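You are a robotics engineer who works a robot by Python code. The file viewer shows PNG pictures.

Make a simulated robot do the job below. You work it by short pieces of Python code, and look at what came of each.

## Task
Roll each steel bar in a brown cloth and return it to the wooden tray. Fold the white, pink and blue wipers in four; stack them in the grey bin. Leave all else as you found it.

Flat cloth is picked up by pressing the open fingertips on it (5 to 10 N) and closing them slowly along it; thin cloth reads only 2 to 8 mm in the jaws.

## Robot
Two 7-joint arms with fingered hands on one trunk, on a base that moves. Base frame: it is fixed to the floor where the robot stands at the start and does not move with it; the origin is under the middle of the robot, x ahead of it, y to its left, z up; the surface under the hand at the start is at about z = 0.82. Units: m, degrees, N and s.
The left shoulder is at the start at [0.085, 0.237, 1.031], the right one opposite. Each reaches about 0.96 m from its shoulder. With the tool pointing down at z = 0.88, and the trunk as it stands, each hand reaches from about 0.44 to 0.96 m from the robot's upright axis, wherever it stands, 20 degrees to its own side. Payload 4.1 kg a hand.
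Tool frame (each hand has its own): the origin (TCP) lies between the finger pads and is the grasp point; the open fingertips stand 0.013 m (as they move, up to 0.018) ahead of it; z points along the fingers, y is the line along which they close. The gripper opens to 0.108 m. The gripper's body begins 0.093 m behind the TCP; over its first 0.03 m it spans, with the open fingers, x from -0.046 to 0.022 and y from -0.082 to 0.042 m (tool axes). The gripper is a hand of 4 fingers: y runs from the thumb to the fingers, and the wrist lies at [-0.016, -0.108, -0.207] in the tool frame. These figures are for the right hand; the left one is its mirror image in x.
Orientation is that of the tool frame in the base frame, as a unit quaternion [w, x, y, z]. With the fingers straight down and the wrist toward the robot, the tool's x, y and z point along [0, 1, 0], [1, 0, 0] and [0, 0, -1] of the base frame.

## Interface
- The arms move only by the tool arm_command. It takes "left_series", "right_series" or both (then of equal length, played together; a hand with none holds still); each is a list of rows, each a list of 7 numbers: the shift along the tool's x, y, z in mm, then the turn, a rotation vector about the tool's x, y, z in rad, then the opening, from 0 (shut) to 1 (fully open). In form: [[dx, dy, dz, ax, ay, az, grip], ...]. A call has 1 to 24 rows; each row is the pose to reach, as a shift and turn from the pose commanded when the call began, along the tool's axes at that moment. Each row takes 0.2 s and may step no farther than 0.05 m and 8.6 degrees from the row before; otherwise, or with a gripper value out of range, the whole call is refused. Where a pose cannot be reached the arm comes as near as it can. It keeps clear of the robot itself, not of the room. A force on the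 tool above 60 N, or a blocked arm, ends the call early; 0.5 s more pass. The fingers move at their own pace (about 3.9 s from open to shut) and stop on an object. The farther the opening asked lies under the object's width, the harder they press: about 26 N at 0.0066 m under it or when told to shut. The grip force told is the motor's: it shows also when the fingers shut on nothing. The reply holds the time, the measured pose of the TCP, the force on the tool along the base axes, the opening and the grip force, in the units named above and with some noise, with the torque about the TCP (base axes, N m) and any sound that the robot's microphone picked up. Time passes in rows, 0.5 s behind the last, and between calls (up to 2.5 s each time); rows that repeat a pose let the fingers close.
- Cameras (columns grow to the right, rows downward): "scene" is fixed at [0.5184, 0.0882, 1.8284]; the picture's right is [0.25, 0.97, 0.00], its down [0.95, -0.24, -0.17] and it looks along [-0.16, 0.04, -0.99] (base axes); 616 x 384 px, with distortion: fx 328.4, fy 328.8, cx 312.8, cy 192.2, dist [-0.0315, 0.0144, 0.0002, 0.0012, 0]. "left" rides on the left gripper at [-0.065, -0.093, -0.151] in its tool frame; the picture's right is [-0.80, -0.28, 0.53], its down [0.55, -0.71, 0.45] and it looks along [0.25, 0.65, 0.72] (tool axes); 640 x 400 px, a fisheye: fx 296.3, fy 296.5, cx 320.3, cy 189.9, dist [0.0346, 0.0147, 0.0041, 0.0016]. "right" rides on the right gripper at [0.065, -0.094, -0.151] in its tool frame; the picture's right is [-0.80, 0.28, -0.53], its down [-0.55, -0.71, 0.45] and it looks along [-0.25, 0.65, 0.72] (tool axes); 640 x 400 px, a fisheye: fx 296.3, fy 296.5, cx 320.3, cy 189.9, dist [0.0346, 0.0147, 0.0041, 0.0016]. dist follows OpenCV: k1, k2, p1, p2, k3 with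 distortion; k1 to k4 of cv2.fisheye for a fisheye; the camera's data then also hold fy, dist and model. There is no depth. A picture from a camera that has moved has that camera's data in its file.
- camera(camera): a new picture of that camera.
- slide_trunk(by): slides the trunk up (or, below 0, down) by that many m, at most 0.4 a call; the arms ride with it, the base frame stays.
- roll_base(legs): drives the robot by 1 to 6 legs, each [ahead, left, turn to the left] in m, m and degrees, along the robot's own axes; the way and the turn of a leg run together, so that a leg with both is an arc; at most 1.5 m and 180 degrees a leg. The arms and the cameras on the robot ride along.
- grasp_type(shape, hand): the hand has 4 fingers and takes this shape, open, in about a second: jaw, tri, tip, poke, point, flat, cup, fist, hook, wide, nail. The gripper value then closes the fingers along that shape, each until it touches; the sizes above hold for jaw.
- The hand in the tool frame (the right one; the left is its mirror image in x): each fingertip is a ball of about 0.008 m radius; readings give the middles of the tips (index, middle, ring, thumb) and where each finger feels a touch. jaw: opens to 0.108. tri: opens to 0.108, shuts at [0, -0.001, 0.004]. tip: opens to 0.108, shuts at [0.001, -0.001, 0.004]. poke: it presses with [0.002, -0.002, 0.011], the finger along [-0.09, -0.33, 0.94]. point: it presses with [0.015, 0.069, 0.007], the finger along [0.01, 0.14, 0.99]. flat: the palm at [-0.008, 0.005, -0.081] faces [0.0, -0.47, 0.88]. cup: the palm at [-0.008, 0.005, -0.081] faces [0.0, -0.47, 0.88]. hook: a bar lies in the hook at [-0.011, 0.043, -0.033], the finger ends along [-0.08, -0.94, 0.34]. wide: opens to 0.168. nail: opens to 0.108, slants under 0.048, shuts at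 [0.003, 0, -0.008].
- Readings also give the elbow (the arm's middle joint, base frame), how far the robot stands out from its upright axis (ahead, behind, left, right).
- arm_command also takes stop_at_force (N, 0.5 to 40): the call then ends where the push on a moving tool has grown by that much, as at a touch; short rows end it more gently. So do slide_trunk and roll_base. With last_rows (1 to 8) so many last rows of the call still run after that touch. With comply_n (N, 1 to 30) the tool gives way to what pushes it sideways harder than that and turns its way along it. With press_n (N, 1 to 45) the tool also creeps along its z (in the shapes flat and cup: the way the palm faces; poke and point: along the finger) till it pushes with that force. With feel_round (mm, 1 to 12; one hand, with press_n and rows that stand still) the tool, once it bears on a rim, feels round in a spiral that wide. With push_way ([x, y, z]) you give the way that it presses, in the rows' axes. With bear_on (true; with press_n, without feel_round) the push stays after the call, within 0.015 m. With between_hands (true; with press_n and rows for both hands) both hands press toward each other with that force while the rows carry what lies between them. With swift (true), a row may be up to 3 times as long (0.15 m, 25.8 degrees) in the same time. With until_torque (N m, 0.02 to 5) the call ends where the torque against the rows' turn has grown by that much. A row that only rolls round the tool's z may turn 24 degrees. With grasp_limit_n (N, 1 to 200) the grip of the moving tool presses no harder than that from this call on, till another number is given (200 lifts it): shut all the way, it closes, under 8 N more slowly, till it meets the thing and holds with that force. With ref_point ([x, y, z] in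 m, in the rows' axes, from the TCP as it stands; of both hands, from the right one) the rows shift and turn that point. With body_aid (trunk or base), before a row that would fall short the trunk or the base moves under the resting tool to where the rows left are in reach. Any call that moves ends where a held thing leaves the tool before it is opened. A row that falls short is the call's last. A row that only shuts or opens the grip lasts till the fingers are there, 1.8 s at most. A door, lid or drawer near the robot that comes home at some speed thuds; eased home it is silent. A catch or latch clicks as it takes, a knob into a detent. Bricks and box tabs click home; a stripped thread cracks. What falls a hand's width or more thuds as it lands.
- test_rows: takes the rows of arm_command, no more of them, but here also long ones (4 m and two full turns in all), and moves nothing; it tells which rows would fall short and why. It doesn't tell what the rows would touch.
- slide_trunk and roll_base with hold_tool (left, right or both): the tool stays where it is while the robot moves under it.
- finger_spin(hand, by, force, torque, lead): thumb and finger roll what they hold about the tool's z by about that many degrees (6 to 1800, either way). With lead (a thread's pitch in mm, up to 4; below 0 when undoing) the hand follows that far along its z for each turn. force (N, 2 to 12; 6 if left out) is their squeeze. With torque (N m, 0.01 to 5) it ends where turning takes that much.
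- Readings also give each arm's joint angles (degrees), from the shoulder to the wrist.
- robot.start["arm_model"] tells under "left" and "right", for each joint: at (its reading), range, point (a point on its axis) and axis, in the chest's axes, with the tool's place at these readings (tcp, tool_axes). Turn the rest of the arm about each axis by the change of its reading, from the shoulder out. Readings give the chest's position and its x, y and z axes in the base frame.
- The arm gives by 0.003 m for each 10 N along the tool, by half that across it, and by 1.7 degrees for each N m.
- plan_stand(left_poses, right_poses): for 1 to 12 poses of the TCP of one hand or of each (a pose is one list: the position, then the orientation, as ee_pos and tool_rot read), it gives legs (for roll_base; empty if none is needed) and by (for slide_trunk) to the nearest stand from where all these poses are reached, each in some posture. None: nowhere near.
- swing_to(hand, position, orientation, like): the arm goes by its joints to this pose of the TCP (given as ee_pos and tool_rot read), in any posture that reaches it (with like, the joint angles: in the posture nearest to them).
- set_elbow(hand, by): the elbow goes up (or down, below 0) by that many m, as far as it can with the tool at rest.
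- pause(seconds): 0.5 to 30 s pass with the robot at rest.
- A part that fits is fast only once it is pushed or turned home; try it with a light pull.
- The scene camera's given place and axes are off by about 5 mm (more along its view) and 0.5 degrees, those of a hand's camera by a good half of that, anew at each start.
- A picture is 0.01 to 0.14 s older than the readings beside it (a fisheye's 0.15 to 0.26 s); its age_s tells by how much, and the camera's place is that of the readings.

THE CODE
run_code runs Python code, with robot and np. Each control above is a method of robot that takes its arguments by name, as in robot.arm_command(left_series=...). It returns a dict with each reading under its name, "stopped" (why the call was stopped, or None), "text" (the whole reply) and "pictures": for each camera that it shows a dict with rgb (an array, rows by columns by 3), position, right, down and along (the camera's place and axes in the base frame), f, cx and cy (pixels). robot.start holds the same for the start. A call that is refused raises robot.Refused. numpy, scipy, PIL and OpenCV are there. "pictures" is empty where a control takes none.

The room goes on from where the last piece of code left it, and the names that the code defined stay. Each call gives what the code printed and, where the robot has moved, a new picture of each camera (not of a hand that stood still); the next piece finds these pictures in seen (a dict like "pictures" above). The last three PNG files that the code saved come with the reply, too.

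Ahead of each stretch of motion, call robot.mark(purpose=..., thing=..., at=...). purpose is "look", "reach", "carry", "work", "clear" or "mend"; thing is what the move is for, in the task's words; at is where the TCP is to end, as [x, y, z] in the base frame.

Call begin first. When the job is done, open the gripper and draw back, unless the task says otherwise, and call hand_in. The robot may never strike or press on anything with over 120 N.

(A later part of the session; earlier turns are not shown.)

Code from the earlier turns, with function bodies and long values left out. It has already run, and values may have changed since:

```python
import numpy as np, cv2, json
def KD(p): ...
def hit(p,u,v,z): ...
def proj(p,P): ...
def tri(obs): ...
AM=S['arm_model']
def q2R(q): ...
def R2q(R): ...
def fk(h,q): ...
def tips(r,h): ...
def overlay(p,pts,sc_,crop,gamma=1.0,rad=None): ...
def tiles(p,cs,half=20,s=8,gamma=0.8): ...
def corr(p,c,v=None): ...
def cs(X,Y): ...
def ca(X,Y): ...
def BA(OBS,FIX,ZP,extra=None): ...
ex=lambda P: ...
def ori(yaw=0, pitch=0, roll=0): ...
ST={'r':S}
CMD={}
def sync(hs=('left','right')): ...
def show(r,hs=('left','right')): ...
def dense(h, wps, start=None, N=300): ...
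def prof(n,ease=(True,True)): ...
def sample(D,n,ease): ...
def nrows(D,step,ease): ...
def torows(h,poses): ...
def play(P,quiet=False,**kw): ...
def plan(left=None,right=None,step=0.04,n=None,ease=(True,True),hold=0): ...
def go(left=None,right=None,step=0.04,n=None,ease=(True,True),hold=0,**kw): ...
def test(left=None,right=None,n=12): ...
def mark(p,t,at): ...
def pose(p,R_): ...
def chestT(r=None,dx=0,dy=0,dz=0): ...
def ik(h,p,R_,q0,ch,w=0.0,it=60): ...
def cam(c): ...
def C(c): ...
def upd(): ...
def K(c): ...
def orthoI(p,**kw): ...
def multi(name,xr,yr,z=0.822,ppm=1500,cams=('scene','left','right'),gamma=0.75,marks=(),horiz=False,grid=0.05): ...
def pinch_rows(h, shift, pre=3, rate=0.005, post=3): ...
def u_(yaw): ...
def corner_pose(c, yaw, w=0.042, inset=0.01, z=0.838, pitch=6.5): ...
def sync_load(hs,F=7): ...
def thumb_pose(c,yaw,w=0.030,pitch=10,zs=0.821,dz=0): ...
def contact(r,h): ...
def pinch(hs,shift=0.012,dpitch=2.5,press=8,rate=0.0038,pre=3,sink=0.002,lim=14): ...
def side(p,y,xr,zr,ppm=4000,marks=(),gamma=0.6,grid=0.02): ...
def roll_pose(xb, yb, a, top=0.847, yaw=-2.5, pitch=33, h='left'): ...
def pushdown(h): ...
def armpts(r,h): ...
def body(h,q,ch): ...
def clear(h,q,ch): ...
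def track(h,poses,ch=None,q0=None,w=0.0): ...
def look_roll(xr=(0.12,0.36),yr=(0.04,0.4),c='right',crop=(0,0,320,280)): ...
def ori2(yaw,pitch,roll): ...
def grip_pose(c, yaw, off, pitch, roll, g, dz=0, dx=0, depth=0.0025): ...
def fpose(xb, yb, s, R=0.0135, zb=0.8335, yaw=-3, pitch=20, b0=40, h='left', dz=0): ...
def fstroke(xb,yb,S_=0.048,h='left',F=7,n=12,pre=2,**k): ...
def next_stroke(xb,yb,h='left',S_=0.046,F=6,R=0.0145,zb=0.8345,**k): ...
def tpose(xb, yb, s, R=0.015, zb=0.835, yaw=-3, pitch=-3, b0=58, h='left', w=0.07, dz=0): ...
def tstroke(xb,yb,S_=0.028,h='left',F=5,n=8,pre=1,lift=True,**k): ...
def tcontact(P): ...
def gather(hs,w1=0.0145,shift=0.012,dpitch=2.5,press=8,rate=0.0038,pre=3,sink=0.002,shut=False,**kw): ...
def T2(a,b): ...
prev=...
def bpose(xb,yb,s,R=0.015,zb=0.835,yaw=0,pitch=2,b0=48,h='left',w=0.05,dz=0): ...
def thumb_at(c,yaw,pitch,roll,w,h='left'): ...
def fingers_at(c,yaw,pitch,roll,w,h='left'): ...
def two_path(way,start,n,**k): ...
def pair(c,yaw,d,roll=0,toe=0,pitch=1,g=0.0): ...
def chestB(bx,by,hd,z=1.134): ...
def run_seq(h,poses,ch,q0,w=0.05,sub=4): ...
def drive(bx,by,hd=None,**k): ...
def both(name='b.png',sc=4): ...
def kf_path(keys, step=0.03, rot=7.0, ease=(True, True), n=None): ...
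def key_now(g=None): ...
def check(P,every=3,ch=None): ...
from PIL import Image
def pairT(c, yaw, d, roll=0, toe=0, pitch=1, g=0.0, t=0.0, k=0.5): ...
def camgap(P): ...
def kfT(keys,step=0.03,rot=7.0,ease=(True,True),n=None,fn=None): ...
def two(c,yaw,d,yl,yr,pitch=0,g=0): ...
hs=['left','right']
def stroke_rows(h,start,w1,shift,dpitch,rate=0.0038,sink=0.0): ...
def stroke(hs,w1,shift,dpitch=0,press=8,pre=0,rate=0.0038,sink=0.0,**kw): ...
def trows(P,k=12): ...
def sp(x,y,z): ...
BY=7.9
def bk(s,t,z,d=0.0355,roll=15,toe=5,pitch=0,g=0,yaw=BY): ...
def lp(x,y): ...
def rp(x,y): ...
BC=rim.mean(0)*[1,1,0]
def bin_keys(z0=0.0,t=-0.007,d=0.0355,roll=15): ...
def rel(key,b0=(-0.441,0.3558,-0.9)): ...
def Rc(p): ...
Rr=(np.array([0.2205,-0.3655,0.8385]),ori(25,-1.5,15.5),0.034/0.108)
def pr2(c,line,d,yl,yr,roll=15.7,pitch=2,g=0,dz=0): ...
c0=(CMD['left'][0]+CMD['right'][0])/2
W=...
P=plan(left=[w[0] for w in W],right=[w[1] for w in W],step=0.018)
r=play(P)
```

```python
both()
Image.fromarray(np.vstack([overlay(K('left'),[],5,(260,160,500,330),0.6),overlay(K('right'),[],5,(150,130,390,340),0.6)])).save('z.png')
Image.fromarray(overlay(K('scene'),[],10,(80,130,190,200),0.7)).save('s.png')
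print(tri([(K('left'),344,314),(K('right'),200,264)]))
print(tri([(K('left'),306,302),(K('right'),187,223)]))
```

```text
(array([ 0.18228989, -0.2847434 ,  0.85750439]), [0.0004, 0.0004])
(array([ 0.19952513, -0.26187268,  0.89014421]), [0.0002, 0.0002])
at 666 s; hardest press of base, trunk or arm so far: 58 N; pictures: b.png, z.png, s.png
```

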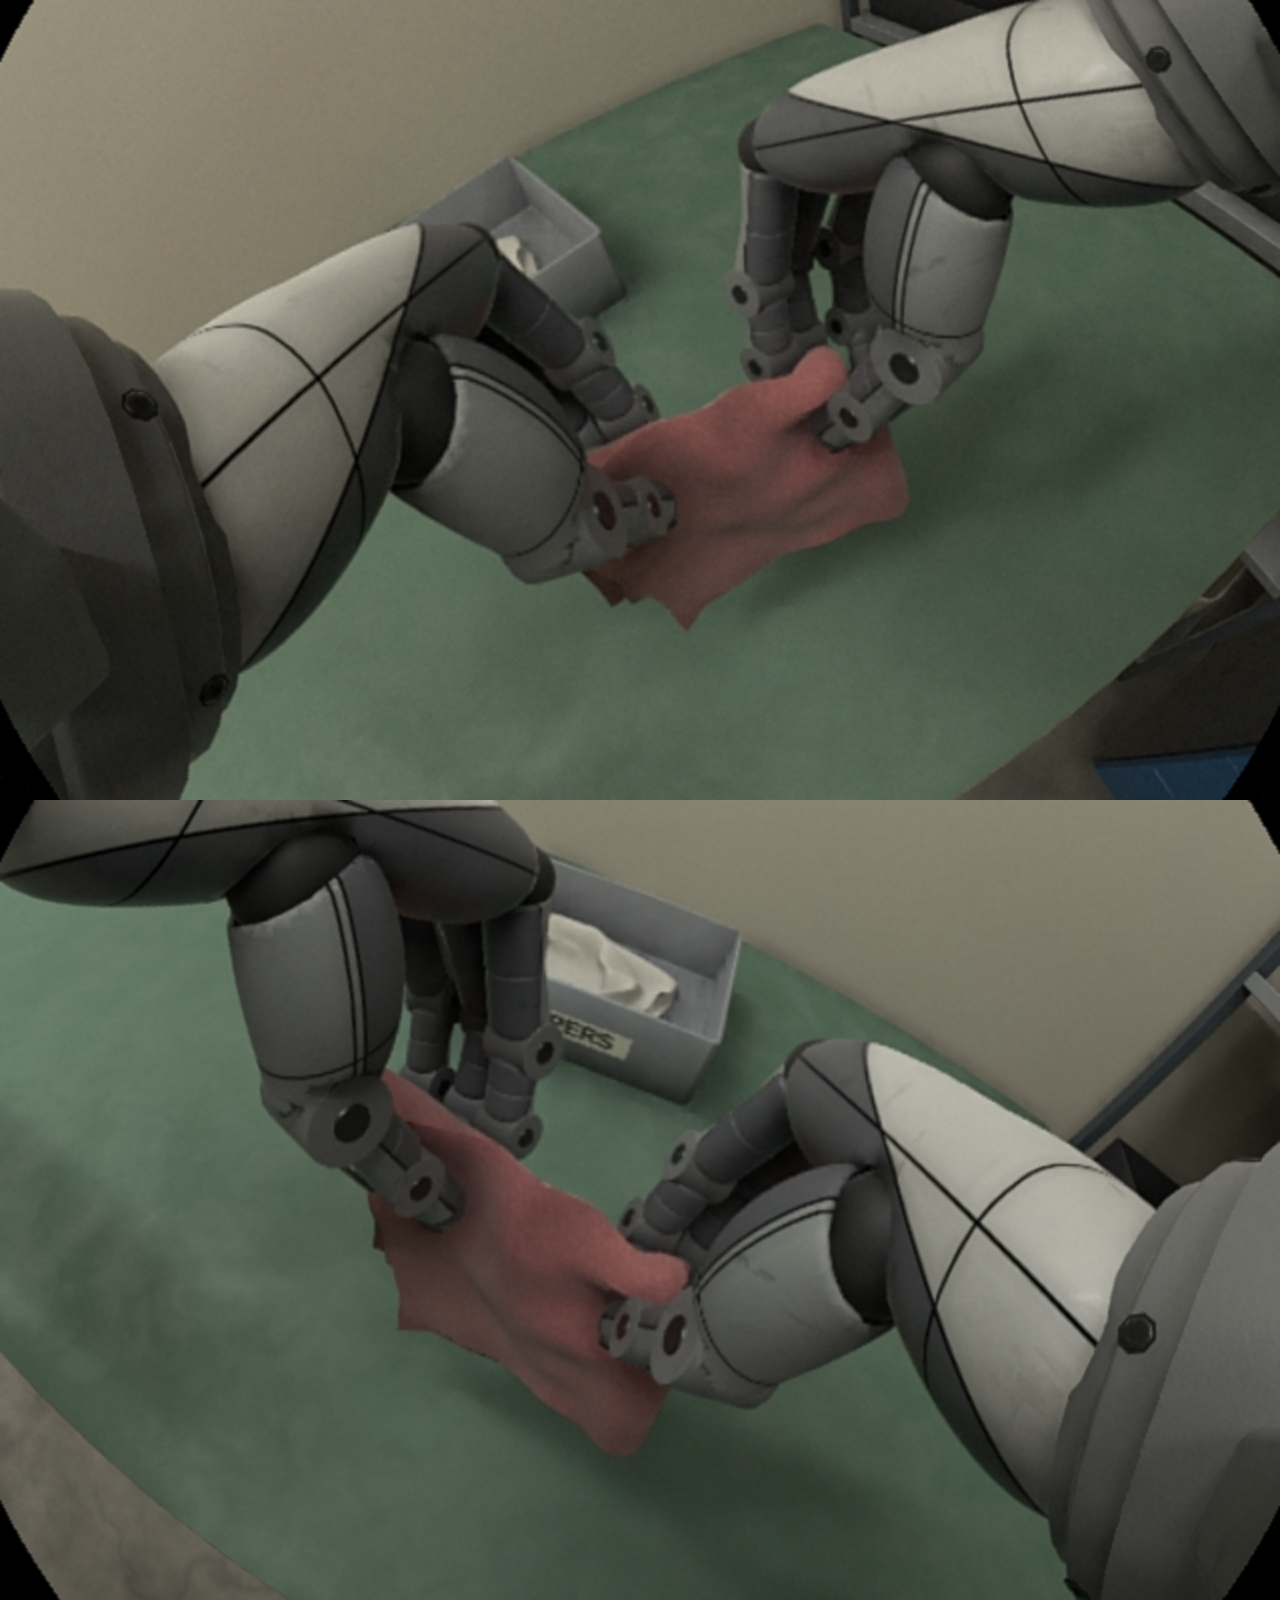

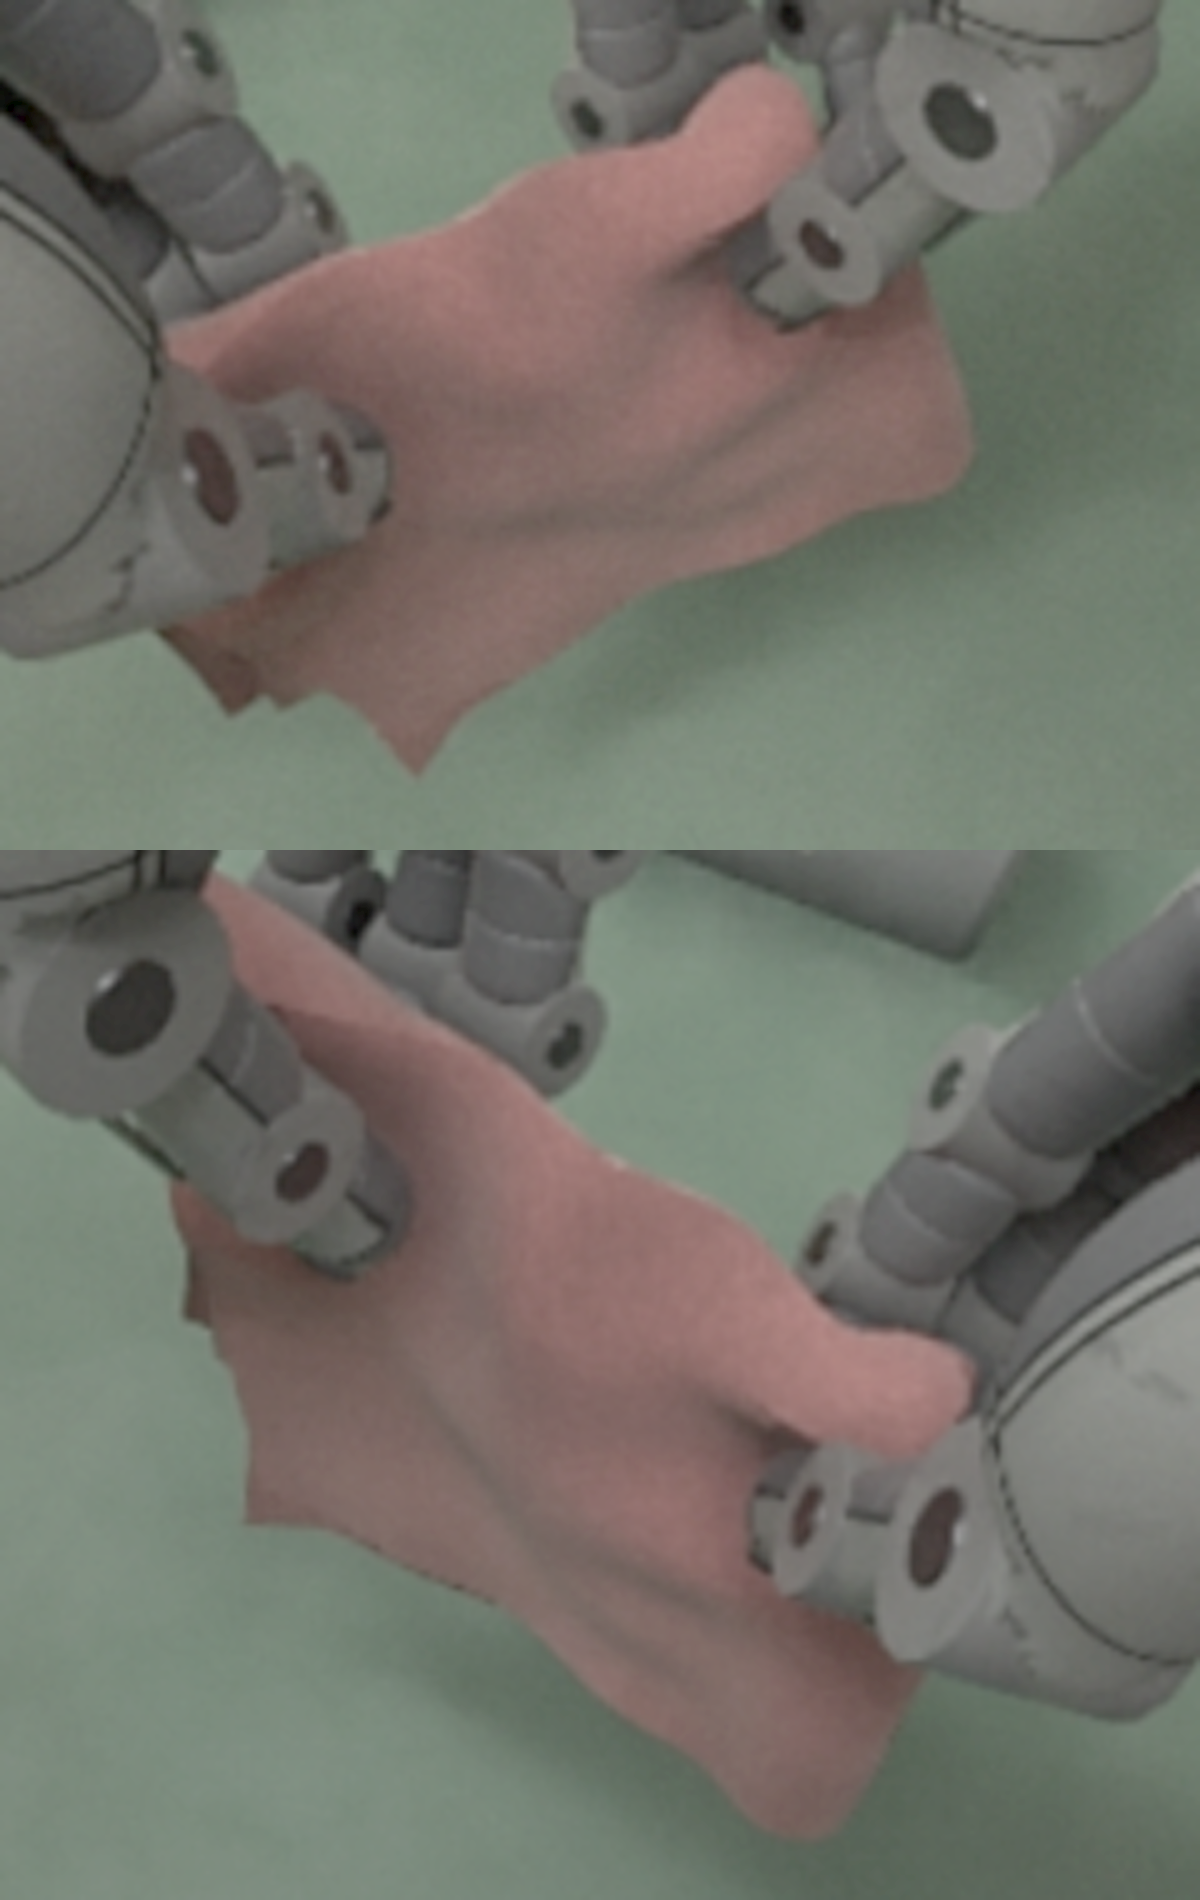

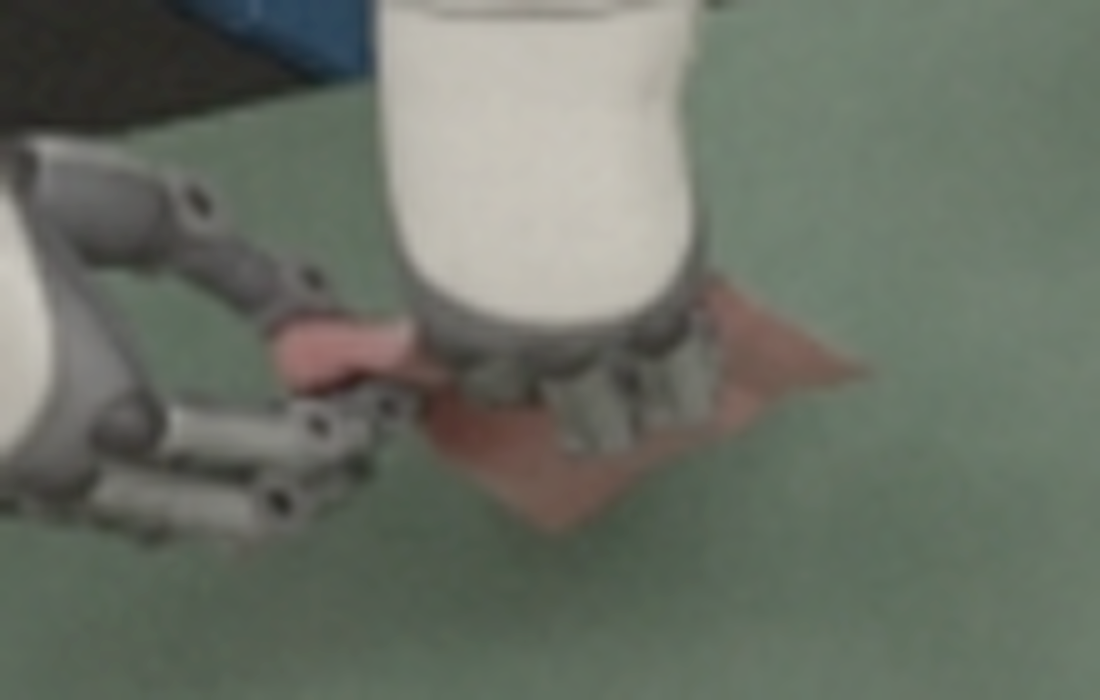

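```python
S_=K('scene')
for nm,(ul,vl),(ur,vr) in [('A',(343.6,315),(199.5,264.5)),('B',(306,303),(187,223)),('C',(316,301.5),(193,231))]:
    x=tri([(K('left'),ul,vl),(K('right'),ur,vr)]); print(nm,x[0].round(4),x[1],'scene px',np.round(proj(S_,np.array([x[0]])),1))
print(tri([(K('left'),306,303),(K('right'),187,223),(S_,167,167.2)]))
print(tri([(K('left'),343.6,315),(K('right'),199.5,264.5),(S_,151,157)]))
print('crease corner near',tri([(K('left'),453,254),(K('right'),312,327)]))
for z in (0.88,0.90,0.92): print(z,hit(S_,135,183,z))
print(tri([(K('left'),412,174),(K('right'),342,234)]))
```

```text
A [ 0.1828 -0.2836  0.8535] [0.0004, 0.0004] scene px [[163.8 164.7]]
B [ 0.2    -0.2611  0.888 ] [0.0006, 0.0006] scene px [[167.2 165.6]]
C [ 0.1967 -0.2699  0.887 ] [0.0004, 0.0004] scene px [[164.2 165.4]]
(array([ 0.20199393, -0.26135819,  0.88544404]), [0.0017, 0.0013, 0.0027])
(array([ 0.16779572, -0.29340974,  0.904563  ]), [0.0055, 0.0029, 0.0029])
crease corner near (array([ 0.17013516, -0.40218991,  0.87636839]), [0.0009, 0.0009])
0.88 [ 0.22538927 -0.36606129  0.88      ]
0.9 [ 0.23160227 -0.35644593  0.9       ]
0.92 [ 0.23781527 -0.34683056  0.92      ]
(array([ 0.19936807, -0.37874896,  0.98476802]), [0.0, 0.0])
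at 666 s; hardest press of base, trunk or arm so far: 58 N; pictures: none, as the robot has not moved
```

```python
rr=robot.camera(camera='right'); print({k:rr[k] for k in rr if 'gripper' in k})
def bk2(s,t,z,dz=0.007,ds=0.0,d=0.0345,roll=15.9,toe=5.5,pitch=0,g=0,yaw=BY):
    c=BC+u_(BY)*s+u_(BY+90)*t+[0,0,z]; l,r_=pair(c,yaw,d,roll,toe,pitch,g); o=np.array([0,0,dz])+u_(BY)*ds
    return (l[0]+o,l[1],g),(r_[0]-o,r_[1],g)
t_=-0.004
WB=[bk2(-0.09,t_,1.012),bk2(0.02,t_,1.018),bk2(0.108,t_,1.008),bk2(0.13,t_,0.985),bk2(0.115,t_,0.962,0.006,-0.001),bk2(0.082,t_,0.945,0.005,-0.003),bk2(0.045,t_,0.925,0.004,-0.005),bk2(0.008,t_,0.902,0.002,-0.006,pitch=2),bk2(-0.018,t_,0.885,0.001,-0.007,pitch=4),bk2(-0.032,t_,0.875,0.0,-0.007,pitch=5)]
chB=chestB(-0.21,-0.253,2.4)
for h,i in (('left',0),('right',1)):
    q0=ST['r'][h+'_joint angles']
    o=run_seq(h,[w[i] for w in WB],chB,q0,w=0.02,sub=3)
    print(h,[(round(x[0],4),round(x[1]),x[2]) for x in o]); print(np.array([x[4] for x in o]).round())
print(camgap({'left':[w[0] for w in WB],'right':[w[1] for w in WB]}))
```

```text
{}
left [(np.float64(0.0), 21, 5), (np.float64(0.0), 31, 5), (np.float64(0.0), 43, 3), (np.float64(0.0), 38, 3), (np.float64(0.0), 41, 3), (np.float64(0.0), 49, 5), (np.float64(0.0), 49, 5), (np.float64(0.0), 48, 5), (np.float64(0.0), 42, 3), (np.float64(0.0), 39, 3)]
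[[ 71.  39. -53. 115.  50. -88.  87.]
 [ 78.  36. -57.  92.  55. -76.  75.]
 [ 83.  29. -60.  67.  60. -66.  60.]
 [ 83.  26. -61.  58.  62. -62.  56.]
 [ 80.  28. -62.  65.  59. -62.  61.]
 [ 76.  31. -63.  76.  54. -64.  68.]
 [ 72.  34. -64.  87.  50. -66.  75.]
 [ 68.  36. -66.  96.  42. -67.  83.]
 [ 65.  37. -67. 102.  35. -69.  88.]
 [ 63.  37. -68. 105.  32. -70.  90.]]
right [(np.float64(0.0482), -10, 7), (np.float64(0.0573), -4, 2), (np.float64(0.084), 0, 2), (np.float64(0.0905), 0, 2), (np.float64(0.0872), 0, 2), (np.float64(0.0744), 0, 2), (np.float64(0.0548), 0, 2), (np.float64(0.0317), -6, 7), (np.float64(0.0178), -12, 7), (np.float64(0.0), -11, 7)]
[[ 141.   28. -147.  100. -151.   -5.  -21.]
 [ 131.   22. -147.   76. -164.  -18.   -6.]
 [ 117.   15. -147.   45. -164.  -33.   -2.]
 [ 111.   12. -147.   33. -164.  -38.   -1.]
 [ 112.   13. -147.   42. -164.  -32.   -3.]
 [ 116.   16. -147.   55. -164.  -23.   -6.]
 [ 119.   18. -147.   67. -164.  -15.   -9.]
 [ 121.   21. -147.   76. -154.   -6.  -22.]
 [ 120.   25. -146.   81. -138.    0.  -43.]
 [ 117.   30. -140.   84. -127.    5.  -60.]]
0.0444684785069233
at 666 s; hardest press of base, trunk or arm so far: 58 N; pictures: none, as the robot has not moved
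```

```python
ch=chestT(); h='right'; q=np.array(ST['r']['right_joint angles']); p,R_=CMD['right']; man=[]
for i in range(16):
    t,Rr,pts,axs=fk(h,q); J=np.vstack([np.cross(axs,t-pts).T,0.3*axs.T]); n_=np.linalg.svd(J)[2][-1]
    if i==0: n_*=np.sign(n_[2]) 
    else: n_*=np.sign(n_@prev)
    prev=n_; q,e,pts=ik(h,p,R_,q+n_*12,ch,0,it=30); man.append(q.copy()); print(q.round(),round(e,4),pts[3].round(3))
for j in (5,8,11):
    o=run_seq(h,[w[1] for w in WB],chB,man[j],w=0.02,sub=3); print(j,[(float(round(x[0],4)),round(x[1]),x[2]) for x in o]); print(np.array([x[4] for x in o]).round()[[0,3,-1]])
```

```text
[ 139.   26. -147.  102. -124.    1.  -47.] 0.0031 [-0.092 -0.502  1.438]
[ 139.   26. -146.  104. -132.    2.  -39.] 0.0 [-0.093 -0.5    1.439]
[ 139.   26. -146.  105. -140.    4.  -30.] 0.0 [-0.094 -0.497  1.439]
[ 140.   25. -145.  106. -148.    5.  -21.] 0.0 [-0.094 -0.493  1.44 ]
[ 140.   25. -145.  108. -156.    6.  -13.] 0.0 [-0.096 -0.488  1.441]
[ 141.   24. -146.  109. -164.    8.   -4.] 0.0 [-0.097 -0.482  1.442]
[ 141.   24. -146.  109. -164.    8.   -3.] 0.0001 [-0.097 -0.482  1.442]
[ 141.   24. -146.  109. -164.    8.   -3.] 0.0002 [-0.097 -0.482  1.442]
[ 141.   24. -146.  109. -164.    8.   -3.] 0.0002 [-0.097 -0.482  1.442]
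[ 141.   24. -146.  109. -164.    8.   -3.] 0.0002 [-0.097 -0.482  1.442]
[ 141.   24. -146.  109. -164.    8.   -3.] 0.0002 [-0.097 -0.482  1.442]
[ 141.   24. -146.  109. -164.    8.   -3.] 0.0002 [-0.097 -0.482  1.442]
[ 141.   24. -146.  109. -164.    8.   -3.] 0.0002 [-0.097 -0.482  1.442]
[ 141.   24. -146.  109. -164.    8.   -3.] 0.0002 [-0.097 -0.482  1.442]
[ 141.   24. -146.  109. -164.    8.   -3.] 0.0002 [-0.097 -0.482  1.442]
[ 141.   24. -146.  109. -164.    8.   -3.] 0.0002 [-0.097 -0.482  1.442]
5 [(0.0451, -10, 7), (0.0573, -4, 2), (0.084, 0, 2), (0.0905, 0, 2), (0.0872, 0, 2), (0.0744, 0, 2), (0.0548, 0, 2), (0.0317, -6, 7), (0.0178, -12, 7), (0.0, -11, 7)]
[[ 140.   28. -147.  100. -152.   -5.  -20.]
 [ 111.   12. -147.   33. -164.  -38.   -1.]
 [ 117.   30. -140.   84. -127.    5.  -60.]]
8 [(0.045, -10, 7), (0.0573, -4, 2), (0.084, 0, 2), (0.0905, 0, 2), (0.0872, 0, 2), (0.0744, 0, 2), (0.0548, 0, 2), (0.0317, -6, 7), (0.0178, -12, 7), (0.0, -11, 7)]
[[ 140.   28. -147.  100. -152.   -5.  -20.]
 [ 111.   12. -147.   33. -164.  -38.   -1.]
 [ 117.   30. -140.   84. -127.    5.  -60.]]
11 [(0.045, -10, 7), (0.0573, -4, 2), (0.084, 0, 2), (0.0905, 0, 2), (0.0872, 0, 2), (0.0744, 0, 2), (0.0548, 0, 2), (0.0317, -6, 7), (0.0178, -12, 7), (0.0, -11, 7)]
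[[ 140.   28. -147.  100. -152.   -5.  -20.]
 [ 111.   12. -147.   33. -164.  -38.   -1.]
 [ 117.   30. -140.   84. -127.    5.  -60.]]
at 666 s; hardest press of base, trunk or arm so far: 58 N; pictures: none, as the robot has not moved
```

```python
def manifold(h,p,R_,q,ch,sgn,n=24,st=12,free=True):
    rg0=AM[h]['range']
    if free: AM[h]['range']=[[a-60,b+60] for a,b in rg0]
    out=[]; q=np.array(q,float); q,e,pts=ik(h,p,R_,q,ch,0,it=30)
    try:
        for i in range(n):
            t,Rr,pts,axs=fk(h,q); J=np.vstack([np.cross(axs,t-pts).T,0.3*axs.T]); n_=np.linalg.svd(J)[2][-1]
            if i==0: n_*=sgn*np.sign(n_[4])
            else: n_*=np.sign(n_@prev)
            prev=n_; q,e,pts=ik(h,p,R_,q+n_*st,ch,0,it=30); out.append((q.copy(),e,pts[3].copy()))
    finally: AM[h]['range']=rg0
    return out
for sg in (1,-1):
    print('dir',sg)
    for q_,e,el in manifold('right',*CMD['right'],ST['r']['right_joint angles'],ch,sg,n=22,st=16): print(q_.round(),round(e,4),el.round(3))
```

```text
dir 1
[ 139.   25. -152.  101. -104.   -4.  -67.] 0.0001 [-0.092 -0.496  1.438]
[ 141.   22. -157.  100.  -95.   -9.  -73.] 0.0 [-0.095 -0.473  1.439]
[ 143.   15. -164.  100.  -88.  -17.  -74.] 0.0 [-0.1   -0.43   1.436]
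[ 145.    7. -172.  100.  -83.  -27.  -72.] 0.0001 [-0.106 -0.38   1.424]
[ 146.   -2. -180.  100.  -79.  -36.  -69.] 0.0 [-0.112 -0.332  1.401]
[ 146.  -10. -188.  100.  -74.  -45.  -65.] 0.0 [-0.117 -0.289  1.37 ]
[ 144.  -19. -196.  101.  -70.  -54.  -61.] 0.0 [-0.121 -0.254  1.331]
[ 141.  -26. -205.  101.  -66.  -62.  -57.] 0.0001 [-0.125 -0.227  1.29 ]
[ 141.  -28. -207.  101.  -65.  -63.  -56.] 0.0002 [-0.125 -0.224  1.282]
[ 141.  -28. -207.  101.  -65.  -63.  -56.] 0.0002 [-0.125 -0.224  1.282]
[ 141.  -28. -207.  101.  -65.  -63.  -56.] 0.0002 [-0.125 -0.224  1.282]
[ 141.  -28. -207.  101.  -65.  -63.  -56.] 0.0002 [-0.125 -0.224  1.282]
[ 141.  -28. -207.  101.  -65.  -63.  -56.] 0.0002 [-0.125 -0.224  1.282]
[ 141.  -28. -207.  101.  -65.  -63.  -56.] 0.0002 [-0.125 -0.224  1.282]
[ 141.  -28. -207.  101.  -65.  -63.  -56.] 0.0002 [-0.125 -0.224  1.282]
[ 141.  -28. -207.  101.  -65.  -63.  -56.] 0.0002 [-0.125 -0.224  1.282]
[ 141.  -28. -207.  101.  -65.  -63.  -56.] 0.0002 [-0.125 -0.224  1.282]
[ 141.  -28. -207.  101.  -65.  -63.  -56.] 0.0002 [-0.125 -0.224  1.282]
[ 141.  -28. -207.  101.  -65.  -63.  -56.] 0.0002 [-0.125 -0.224  1.282]
[ 141.  -28. -207.  101.  -65.  -63.  -56.] 0.0002 [-0.125 -0.224  1.282]
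[ 141.  -28. -207.  101.  -65.  -63.  -56.] 0.0002 [-0.125 -0.224  1.282]
[ 141.  -28. -207.  101.  -65.  -63.  -56.] 0.0002 [-0.125 -0.224  1.282]
dir -1
[ 139.   26. -147.  103. -126.    1.  -45.] 0.0 [-0.092 -0.502  1.438]
[ 139.   26. -146.  104. -136.    3.  -34.] 0.0 [-0.093 -0.498  1.439]
[ 140.   25. -145.  106. -147.    5.  -22.] 0.0 [-0.094 -0.493  1.44 ]
[ 140.   25. -145.  108. -158.    7.  -10.] 0.0 [-0.096 -0.486  1.441]
[ 141.   23. -146.  110. -168.    8.    1.] 0.0 [-0.098 -0.478  1.443]
[ 142.   22. -147.  112. -179.   10.   13.] 0.0 [-0.1   -0.468  1.443]
[ 143.   20. -149.  114. -189.   13.   24.] 0.0 [-0.102 -0.455  1.444]
[ 143.   18. -152.  116. -199.   16.   36.] 0.0 [-0.105 -0.439  1.443]
[ 145.   14. -155.  118. -208.   20.   47.] 0.0 [-0.108 -0.418  1.44 ]
[ 146.   10. -160.  119. -216.   25.   58.] 0.0001 [-0.112 -0.391  1.434]
[ 147.    4. -165.  120. -223.   31.   68.] 0.0001 [-0.116 -0.357  1.422]
[ 147.    2. -166.  120. -224.   33.   71.] 0.0014 [-0.117 -0.347  1.417]
[ 147.    2. -166.  120. -224.   33.   71.] 0.0023 [-0.117 -0.346  1.416]
[ 147.    2. -167.  120. -224.   33.   71.] 0.0024 [-0.117 -0.345  1.416]
[ 147.    2. -167.  120. -224.   33.   71.] 0.0024 [-0.117 -0.345  1.416]
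[ 147.    2. -167.  120. -224.   33.   71.] 0.0024 [-0.117 -0.345  1.416]
[ 147.    2. -167.  120. -224.   33.   71.] 0.0024 [-0.117 -0.345  1.416]
[ 147.    2. -167.  120. -224.   33.   71.] 0.0024 [-0.117 -0.345  1.416]
[ 147.    2. -167.  120. -224.   33.   71.] 0.0024 [-0.117 -0.345  1.416]
[ 147.    2. -167.  120. -224.   33.   71.] 0.0024 [-0.117 -0.345  1.416]
[ 147.    2. -167.  120. -224.   33.   71.] 0.0024 [-0.117 -0.345  1.416]
[ 147.    2. -167.  120. -224.   33.   71.] 0.0024 [-0.117 -0.345  1.416]
at 666 s; hardest press of base, trunk or arm so far: 58 N; pictures: none, as the robot has not moved
```

```python
q0=np.array(ST['r']['right_joint angles']); p,R_=CMD['right']
for nm,dp,o_ in [('pitch-4',[0,0,0],(3.2,-4,15.9)),('pitch-8',[0,0,0],(3.2,-8,15.9)),('pitch+4',[0,0,0],(3.2,4,15.9)),('pitch+8',[0,0,0],(3.2,8,15.9)),('z-.05',[0,0,-.05],(3.2,0,15.9)),('z-.1',[0,0,-.1],(3.2,0,15.9)),('x-.05',[-.05,0,0],(3.2,0,15.9)),('x+.05',[.05,0,0],(3.2,0,15.9)),('yaw-8',[0,0,0],(-5,0,15.9)),('yaw-16',[0,0,0],(-13,0,15.9)),('y-.05',[0,-.05,0],(3.2,0,15.9)),('y+.05',[0,.05,0],(3.2,0,15.9))]:
    o=run_seq('right',[(p+dp,ori(*o_))],ch,q0,w=0.02,sub=8); q1=o[0][4]
    best=[]
    for sg in (1,-1):
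        m=manifold('right',p+dp,ori(*o_),q1,ch,sg,n=10,st=12,free=False); j=int(np.argmax([x[0][2] for x in m])); best.append(m[j][0].round().tolist())
    print(nm,round(o[0][0],4),q1.round().tolist(),max(best,key=lambda b:b[2]))
```

```text
pitch-4 0.0237 [141.0, 23.0, -147.0, 102.0, -141.0, -4.0, -26.0] [140.0, 23.0, -147.0, 102.0, -144.0, -3.0, -24.0]
pitch-8 0.0289 [140.0, 21.0, -147.0, 101.0, -152.0, -9.0, -15.0] [140.0, 22.0, -147.0, 101.0, -156.0, -8.0, -11.0]
pitch+4 0.0 [119.0, 48.0, -118.0, 105.0, -110.0, 29.0, -86.0] [62.0, 42.0, -39.0, 106.0, -127.0, 80.0, -122.0]
pitch+8 0.0 [113.0, 51.0, -108.0, 109.0, -121.0, 38.0, -80.0] [56.0, 37.0, -31.0, 110.0, -135.0, 85.0, -125.0]
z-.05 0.0 [115.0, 45.0, -121.0, 101.0, -109.0, 25.0, -87.0] [59.0, 41.0, -42.0, 103.0, -126.0, 77.0, -124.0]
z-.1 0.0 [104.0, 45.0, -112.0, 101.0, -119.0, 31.0, -85.0] [49.0, 35.0, -35.0, 103.0, -135.0, 79.0, -131.0]
x-.05 0.0 [122.0, 50.0, -119.0, 112.0, -107.0, 29.0, -85.0] [63.0, 45.0, -41.0, 113.0, -122.0, 83.0, -117.0]
x+.05 0.0278 [137.0, 21.0, -147.0, 95.0, -143.0, -3.0, -25.0] [137.0, 21.0, -147.0, 95.0, -145.0, -3.0, -22.0]
yaw-8 0.0063 [130.0, 39.0, -134.0, 103.0, -100.0, 20.0, -77.0] [74.0, 47.0, -55.0, 105.0, -121.0, 76.0, -107.0]
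yaw-16 0.0011 [121.0, 45.0, -118.0, 104.0, -106.0, 39.0, -72.0] [65.0, 39.0, -40.0, 107.0, -132.0, 92.0, -106.0]
y-.05 0.0216 [138.0, 33.0, -147.0, 104.0, -130.0, 0.0, -47.0] [138.0, 33.0, -147.0, 104.0, -130.0, 0.0, -47.0]
y+.05 0.0022 [141.0, 19.0, -147.0, 100.0, -116.0, -0.0, -48.0] [143.0, 17.0, -144.0, 106.0, -156.0, 6.0, -4.0]
at 666 s; hardest press of base, trunk or arm so far: 58 N; pictures: none, as the robot has not moved
```

```python
for qs in ([113,51,-108,109,-121,38,-80],[95,52,-85,106,-118,55,-100]):
    o=run_seq('right',[w[1] for w in WB],chB,qs,w=0.02,sub=3); print([(float(round(x[0],4)),round(x[1]),x[2]) for x in o]); print(np.array([x[4] for x in o]).round())
```

```text
[(0.0, 21, 7), (0.0, 26, 6), (0.0, 6, 6), (0.015, 0, 6), (0.0034, 0, 6), (0.0, 7, 6), (0.0, 16, 6), (0.0, 27, 7), (0.0, 25, 7), (0.0, 24, 7)]
[[ 108.   57. -105.   94.  -87.   36. -123.]
 [  97.   47.  -92.   68.  -77.   43. -145.]
 [  91.   32.  -82.   36.  -73.   50. -166.]
 [  88.   25.  -75.   23.  -75.   52. -172.]
 [  86.   28.  -74.   32.  -80.   50. -169.]
 [  84.   35.  -76.   46.  -85.   47. -159.]
 [  83.   40.  -78.   59.  -90.   45. -149.]
 [  83.   45.  -82.   71.  -97.   40. -137.]
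 [  83.   47.  -86.   79. -105.   37. -126.]
 [  84.   49.  -88.   83. -111.   36. -119.]]
[(0.0, 37, 7), (0.0, 28, 6), (0.0, 6, 6), (0.0142, 0, 6), (0.0027, 0, 6), (0.0, 7, 6), (0.0, 16, 6), (0.0, 27, 7), (0.0, 26, 7), (0.0, 25, 7)]
[[  94.   58.  -84.   94.  -96.   49. -123.]
 [  91.   46.  -80.   67.  -86.   50. -144.]
 [  89.   31.  -75.   36.  -80.   53. -166.]
 [  88.   24.  -70.   23.  -79.   53. -172.]
 [  85.   28.  -71.   32.  -83.   51. -169.]
 [  83.   34.  -73.   46.  -87.   48. -159.]
 [  82.   40.  -76.   59.  -91.   46. -149.]
 [  82.   45.  -81.   71.  -98.   41. -137.]
 [  83.   47.  -85.   79. -106.   38. -126.]
 [  83.   49.  -87.   83. -111.   37. -119.]]
at 666 s; hardest press of base, trunk or arm so far: 58 N; pictures: none, as the robot has not moved
```

```python
p=np.array(ST['r']['right_ee_pos']); R_=q2R(ST['r']['right_tool_rot']); pl=K('left')
def rayhit(u,v,x0):
    a=np.array(pl['position']); b=hit(pl,u,v,0.5)-a; A=R_.T@(a-p); B=R_.T@b; return (A+B*(x0-A[0])/B[0]).round(3)
for nm,(u,v) in dict(tip=(828,440),IP=(850,417),IPback=(868,438),MCP=(905,370),MCPback=(942,398),b1=(984,352),b2=(1010,215),b3=(1190,188)).items(): print(nm,rayhit(u/2,v/2,0.0),rayhit(u/2,v/2,-0.015))
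print([ (k,ST['r'][k]) for k in ST['r'] if 'stand' in k or 'ahead' in k])
```

```text
tip [ 0.    -0.007  0.013] [-0.015  0.005  0.034]
IP [ 0.    -0.012 -0.006] [-0.015 -0.002  0.013]
IPback [ 0.    -0.022 -0.005] [-0.015 -0.013  0.014]
MCP [ 0.    -0.026 -0.039] [-0.015 -0.017 -0.024]
MCPback [ 0.    -0.04  -0.041] [-0.015 -0.033 -0.026]
b1 [-0.    -0.045 -0.062] [-0.015 -0.039 -0.05 ]
b2 [ 0.    -0.039 -0.096] [-0.015 -0.031 -0.089]
b3 [ 0.   -0.07 -0.12] [-0.015 -0.067 -0.116]
[('stands out', [0.68, 0.29, 0.49, 0.3])]
at 666 s; hardest press of base, trunk or arm so far: 58 N; pictures: none, as the robot has not moved
```

```python
c0=(CMD['left'][0]+CMD['right'][0])/2
W=[pr2([c0[0],c0[1],0.977],-2.3,0.0345,-7.8,3.2,15.9,8,dz=0.007),pr2([c0[0]+0.003,c0[1],0.99],-2.3,0.0345,-7.8,3.2,15.9,11,dz=0.007),pr2([c0[0]+0.006,c0[1],1.012],-2.3,0.0345,-7.8,3.2,15.9,12,dz=0.007)]
P=plan(left=[w[0] for w in W],right=[w[1] for w in W],step=0.015,n=7)
print(camgap(P)); check(P,every=1); trows(P)
```

```text
0.04062660162697175
left err 0.0000 margin [(18, 3), (16, 3), (15, 3), (14, 3), (13, 3), (13, 3), (13, 3), (13, 3)] clear 0.148 [ 73.  51. -65. 131.  38. -84. 102.]
right err 0.0000 margin [(-9, 7), (-2, 7), (12, 7), (22, 7), (28, 7), (31, 7), (33, 3), (34, 3)] clear 0.201 [ 105.   56.  -93.  110. -122.   48.  -87.]
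every row is in reach
left fingertips at the last pose, as now bent (base frame): [[0.208, -0.311, 1.016], [0.211, -0.294, 1.011], [0.211, -0.276, 1.011], [0.192, -0.302, 1.013]]
right fingertips at the last pose, as now bent (base frame): [[0.208, -0.362, 1.004], [0.21, -0.38, 1.0], [0.205, -0.398, 0.997], [0.19, -0.371, 1.0]]
at 666 s; hardest press of base, trunk or arm so far: 58 N; pictures: scene
```

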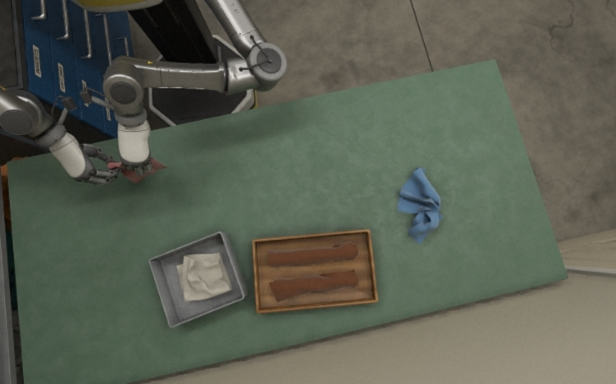

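```python
mark('carry','pink wiper',(W[-1][0][0]+W[-1][1][0])/2)
r=play(P)
ok=r['right_joint angles'][2]>-130 and r['right_joint angles'][5]>15
print('branch ok',ok)
if ok:
    mark('carry','pink wiper',[0.40,-0.24,1.012])
    r=drive(-0.205,-0.26,3.0)
both()
```

```text
t 667.5 stopped: None | base [-0.4157, -0.2657, -7.8] chest z 1.1327
  left [0.1989, -0.3016, 1.0157] yaw/pitch/roll [ -8.   11.6 -16.3] F [-0.1, 1.7, -0.3] T [-0.3, 0.07, -0.22] w 0.006 gf 14.2 elb [0.041, 0.086, 1.027] q [59.9, 41.0, -48.8, 129.9, 32.8, -95.1, 88.4]
  right [0.197, -0.3722, 1.0028] yaw/pitch/roll [ 2.7 11.9 15.8] F [0.1, 0.4, -0.9] T [0.11, -0.06, -0.14] w 0.0053 gf 6.5 elb [-0.101, -0.604, 1.426] q [132.6, 41.7, -128.9, 110.9, -131.2, 26.9, -52.0]
  * left joints allow a turn about the tool's z of [260.0, -70.0]
  * right joints allow a turn about the tool's z of [40.0, -170.0]
  * hardest press of base, trunk or arm so far 58 N
  * stops so far 1
branch ok True
t 670.4 stopped: None | base [-0.214, -0.2604, 2.8] chest z 1.1327
  left [0.4044, -0.1781, 1.0159] yaw/pitch/roll [  2.8  11.6 -16.3] F [0.3, 0.6, 1.0] T [-0.13, 0.06, 0.01] w 0.006 gf 13.9 elb [0.177, 0.173, 1.027] q [59.8, 41.1, -48.7, 130.0, 32.9, -95.0, 88.4]
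  right [0.4157, -0.2485, 1.0033] yaw/pitch/roll [13.6 12.  15.9] F [-0.4, 0.9, -0.5] T [0.11, -0.04, -0.18] w 0.0053 gf 5.3 elb [0.166, -0.532, 1.427] q [132.7, 41.8, -128.9, 111.0, -131.2, 26.9, -52.1]
  * hardest press of base, trunk or arm so far 58 N
  * stops so far 1
at 671 s; hardest press of base, trunk or arm so far: 58 N; pictures: scene, right, left, b.png
```

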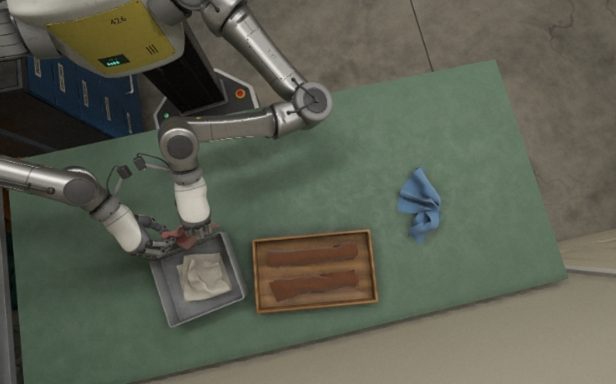

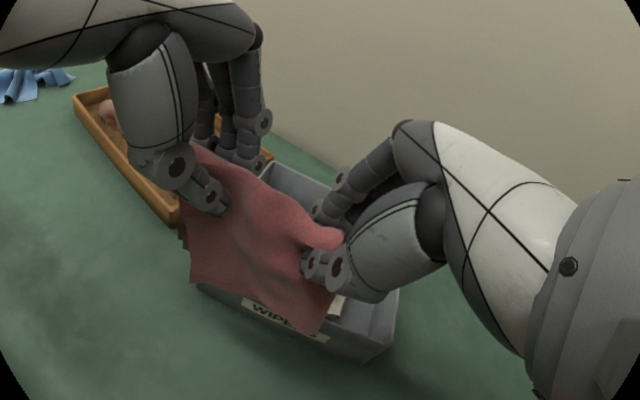

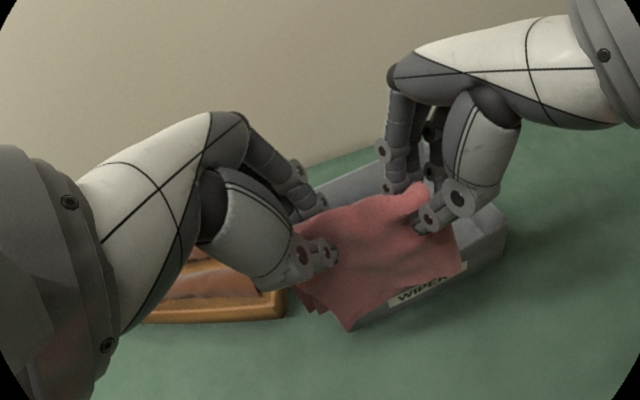

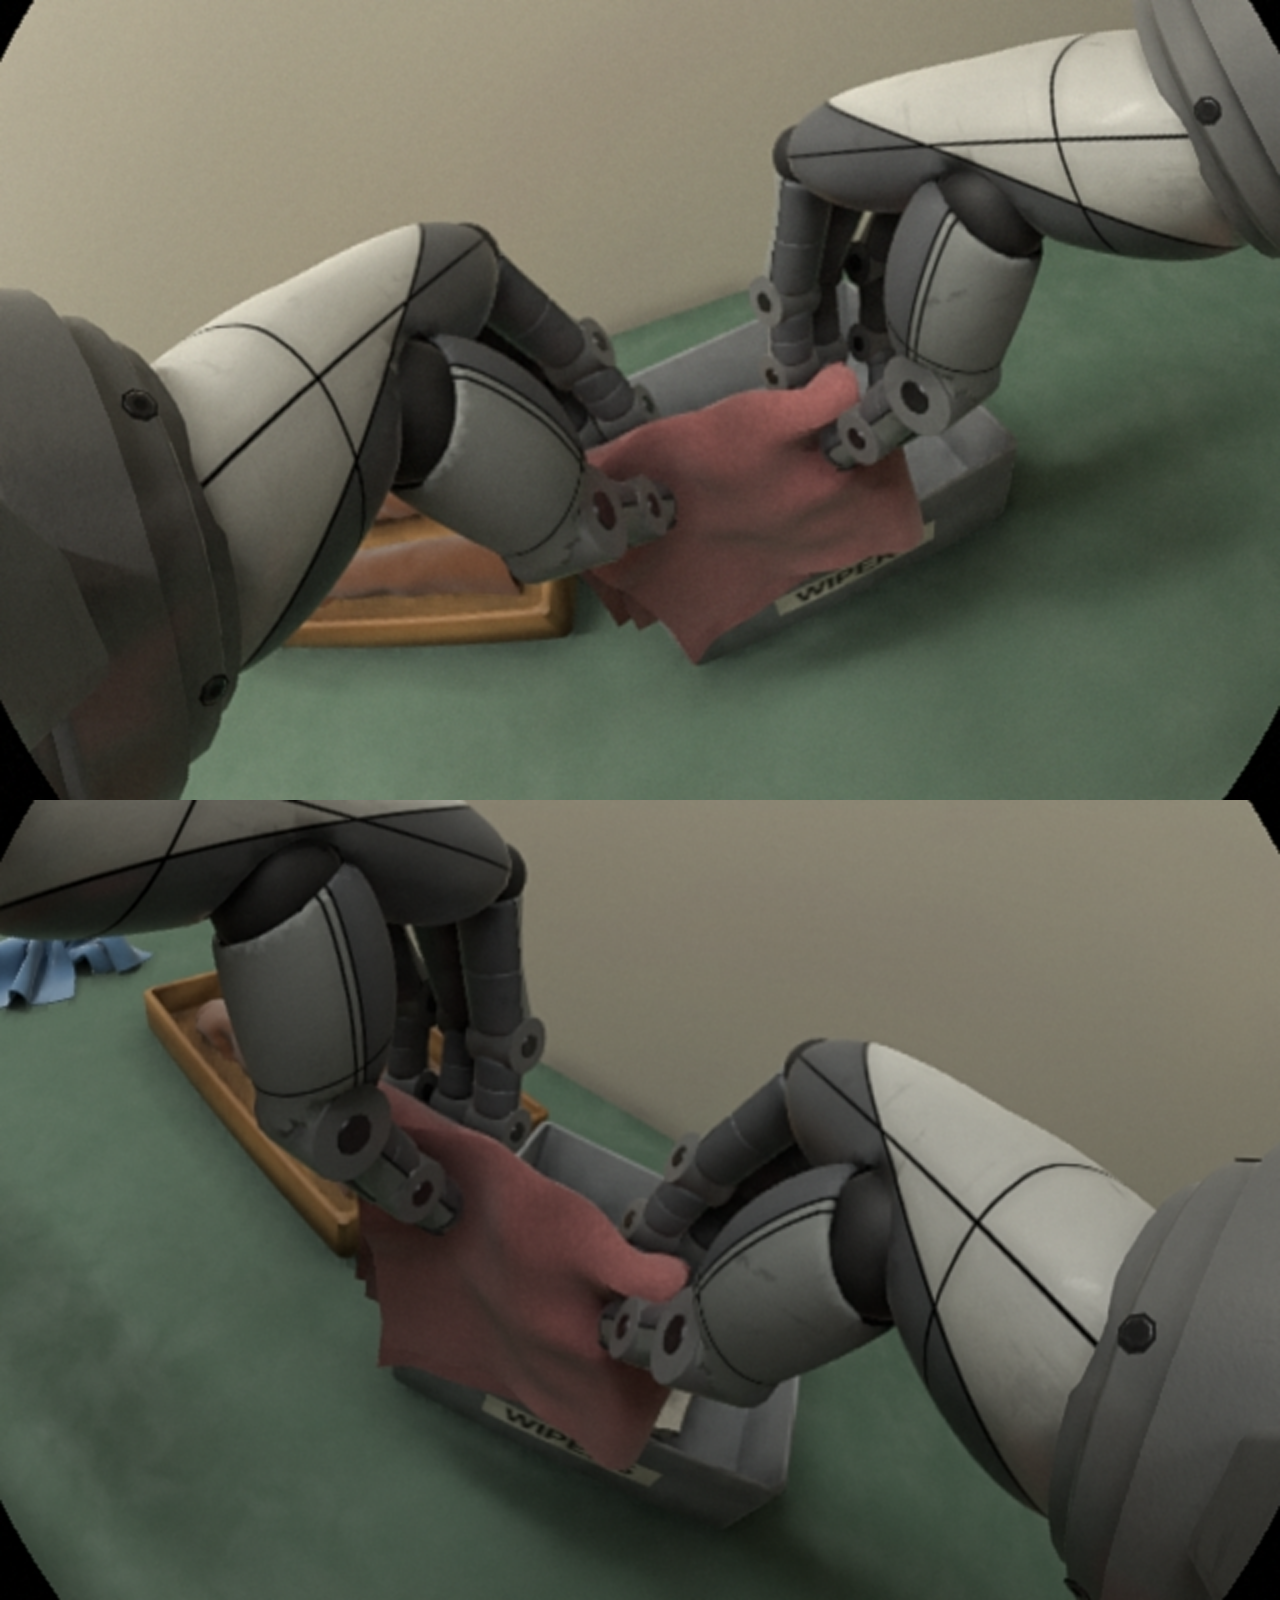

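```python
t_=-0.004
WB=[bk2(-0.06,0.012,1.014,pitch=12),bk2(0.03,0.002,1.016,pitch=12),bk2(0.108,t_,1.008,pitch=14),bk2(0.127,t_,0.985,pitch=15),bk2(0.118,t_,0.962,0.006,-0.001,pitch=15),bk2(0.085,t_,0.945,0.005,-0.003,pitch=13),bk2(0.047,t_,0.926,0.004,-0.005,pitch=11),bk2(0.008,t_,0.903,0.002,-0.006,pitch=9),bk2(-0.018,t_,0.886,0.001,-0.007,pitch=8),bk2(-0.032,t_,0.876,0.0,-0.007,pitch=8)]
P=plan(left=[w[0] for w in WB],right=[w[1] for w in WB],step=0.022)
print(len(P['left']),camgap(P)); check(P,every=3); trows(P)
```

```text
24 0.036013645041003184
left err 0.0000 margin [(18, 3), (29, 5), (38, 5), (47, 7), (47, 7), (49, 5), (44, 3), (39, 3), (39, 3)] clear 0.1 [ 59.  34. -63. 105.  26. -73.  88.]
right err 0.0000 margin [(11, 7), (5, 7), (7, 7), (13, 7), (13, 7), (13, 7), (14, 7), (17, 7), (19, 7)] clear 0.095 [  90.   49.  -97.   87. -117.   31. -105.]
every row is in reach
left fingertips at the last pose, as now bent (base frame): [[0.505, -0.226, 0.876], [0.504, -0.209, 0.871], [0.502, -0.191, 0.871], [0.487, -0.22, 0.873]]
right fingertips at the last pose, as now bent (base frame): [[0.526, -0.274, 0.876], [0.531, -0.29, 0.871], [0.53, -0.309, 0.87], [0.51, -0.285, 0.874]]
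at 671 s; hardest press of base, trunk or arm so far: 58 N; pictures: scene
```

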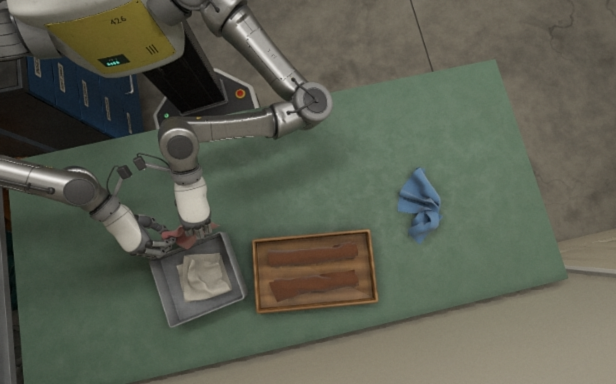

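```python
WB=[bk2(-0.06,0.012,1.014,pitch=12,roll=16.3),bk2(0.03,0.002,1.016,pitch=12,roll=16.5),bk2(0.108,t_,1.008,pitch=14,roll=16.8),bk2(0.127,t_,0.985,pitch=14,roll=16.8),bk2(0.118,t_,0.962,0.006,-0.001,pitch=14,roll=16.8),bk2(0.085,t_,0.945,0.005,-0.003,pitch=13,roll=16.6),bk2(0.047,t_,0.926,0.004,-0.005,pitch=11,roll=16.3),bk2(0.008,t_,0.903,0.002,-0.006,pitch=9,roll=16),bk2(-0.018,t_,0.886,0.001,-0.007,pitch=8),bk2(-0.032,t_,0.874,0.0,-0.007,pitch=8)]
P=plan(left=[w[0] for w in WB],right=[w[1] for w in WB],step=0.022)
print(len(P['left']),camgap(P)); assert camgap(P)>0.038
mark('carry','pink wiper',(WB[-1][0][0]+WB[-1][1][0])/2)
r=play(P)
both(); multi('m.png',(0.42,0.68),(-0.37,-0.11),z=0.845,ppm=1700,horiz=True,grid=0.02)
```

```text
24 0.04108160318887207
t 678.1 stopped: None | base [-0.2141, -0.2604, 2.8] chest z 1.1335
  left [0.4941, -0.2188, 0.8738] yaw/pitch/roll [  2.4   8.2 -15.8] F [0.8, 0.7, 1.2] T [-0.12, 0.02, -0.01] w 0.006 gf 14.4 elb [0.174, 0.12, 0.964] q [54.3, 30.8, -56.9, 104.6, 22.8, -75.5, 81.7]
  right [0.5174, -0.2845, 0.8738] yaw/pitch/roll [13.4  7.8 16.2] F [-0.3, 0.2, -0.6] T [0.08, -0.11, -0.03] w 0.0 gf 6.0 elb [0.235, -0.661, 1.14] q [77.7, 49.5, -78.0, 86.8, -120.7, 40.8, -115.2]
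  * left joints allow a turn about the tool's z of [60.0, -40.0]
  * right joints allow a turn about the tool's z of [150.0, -10.0]
  * hardest press of base, trunk or arm so far 58 N
  * stops so far 1
at 678 s; hardest press of base, trunk or arm so far: 58 N; pictures: scene, right, left, b.png, m.png
```

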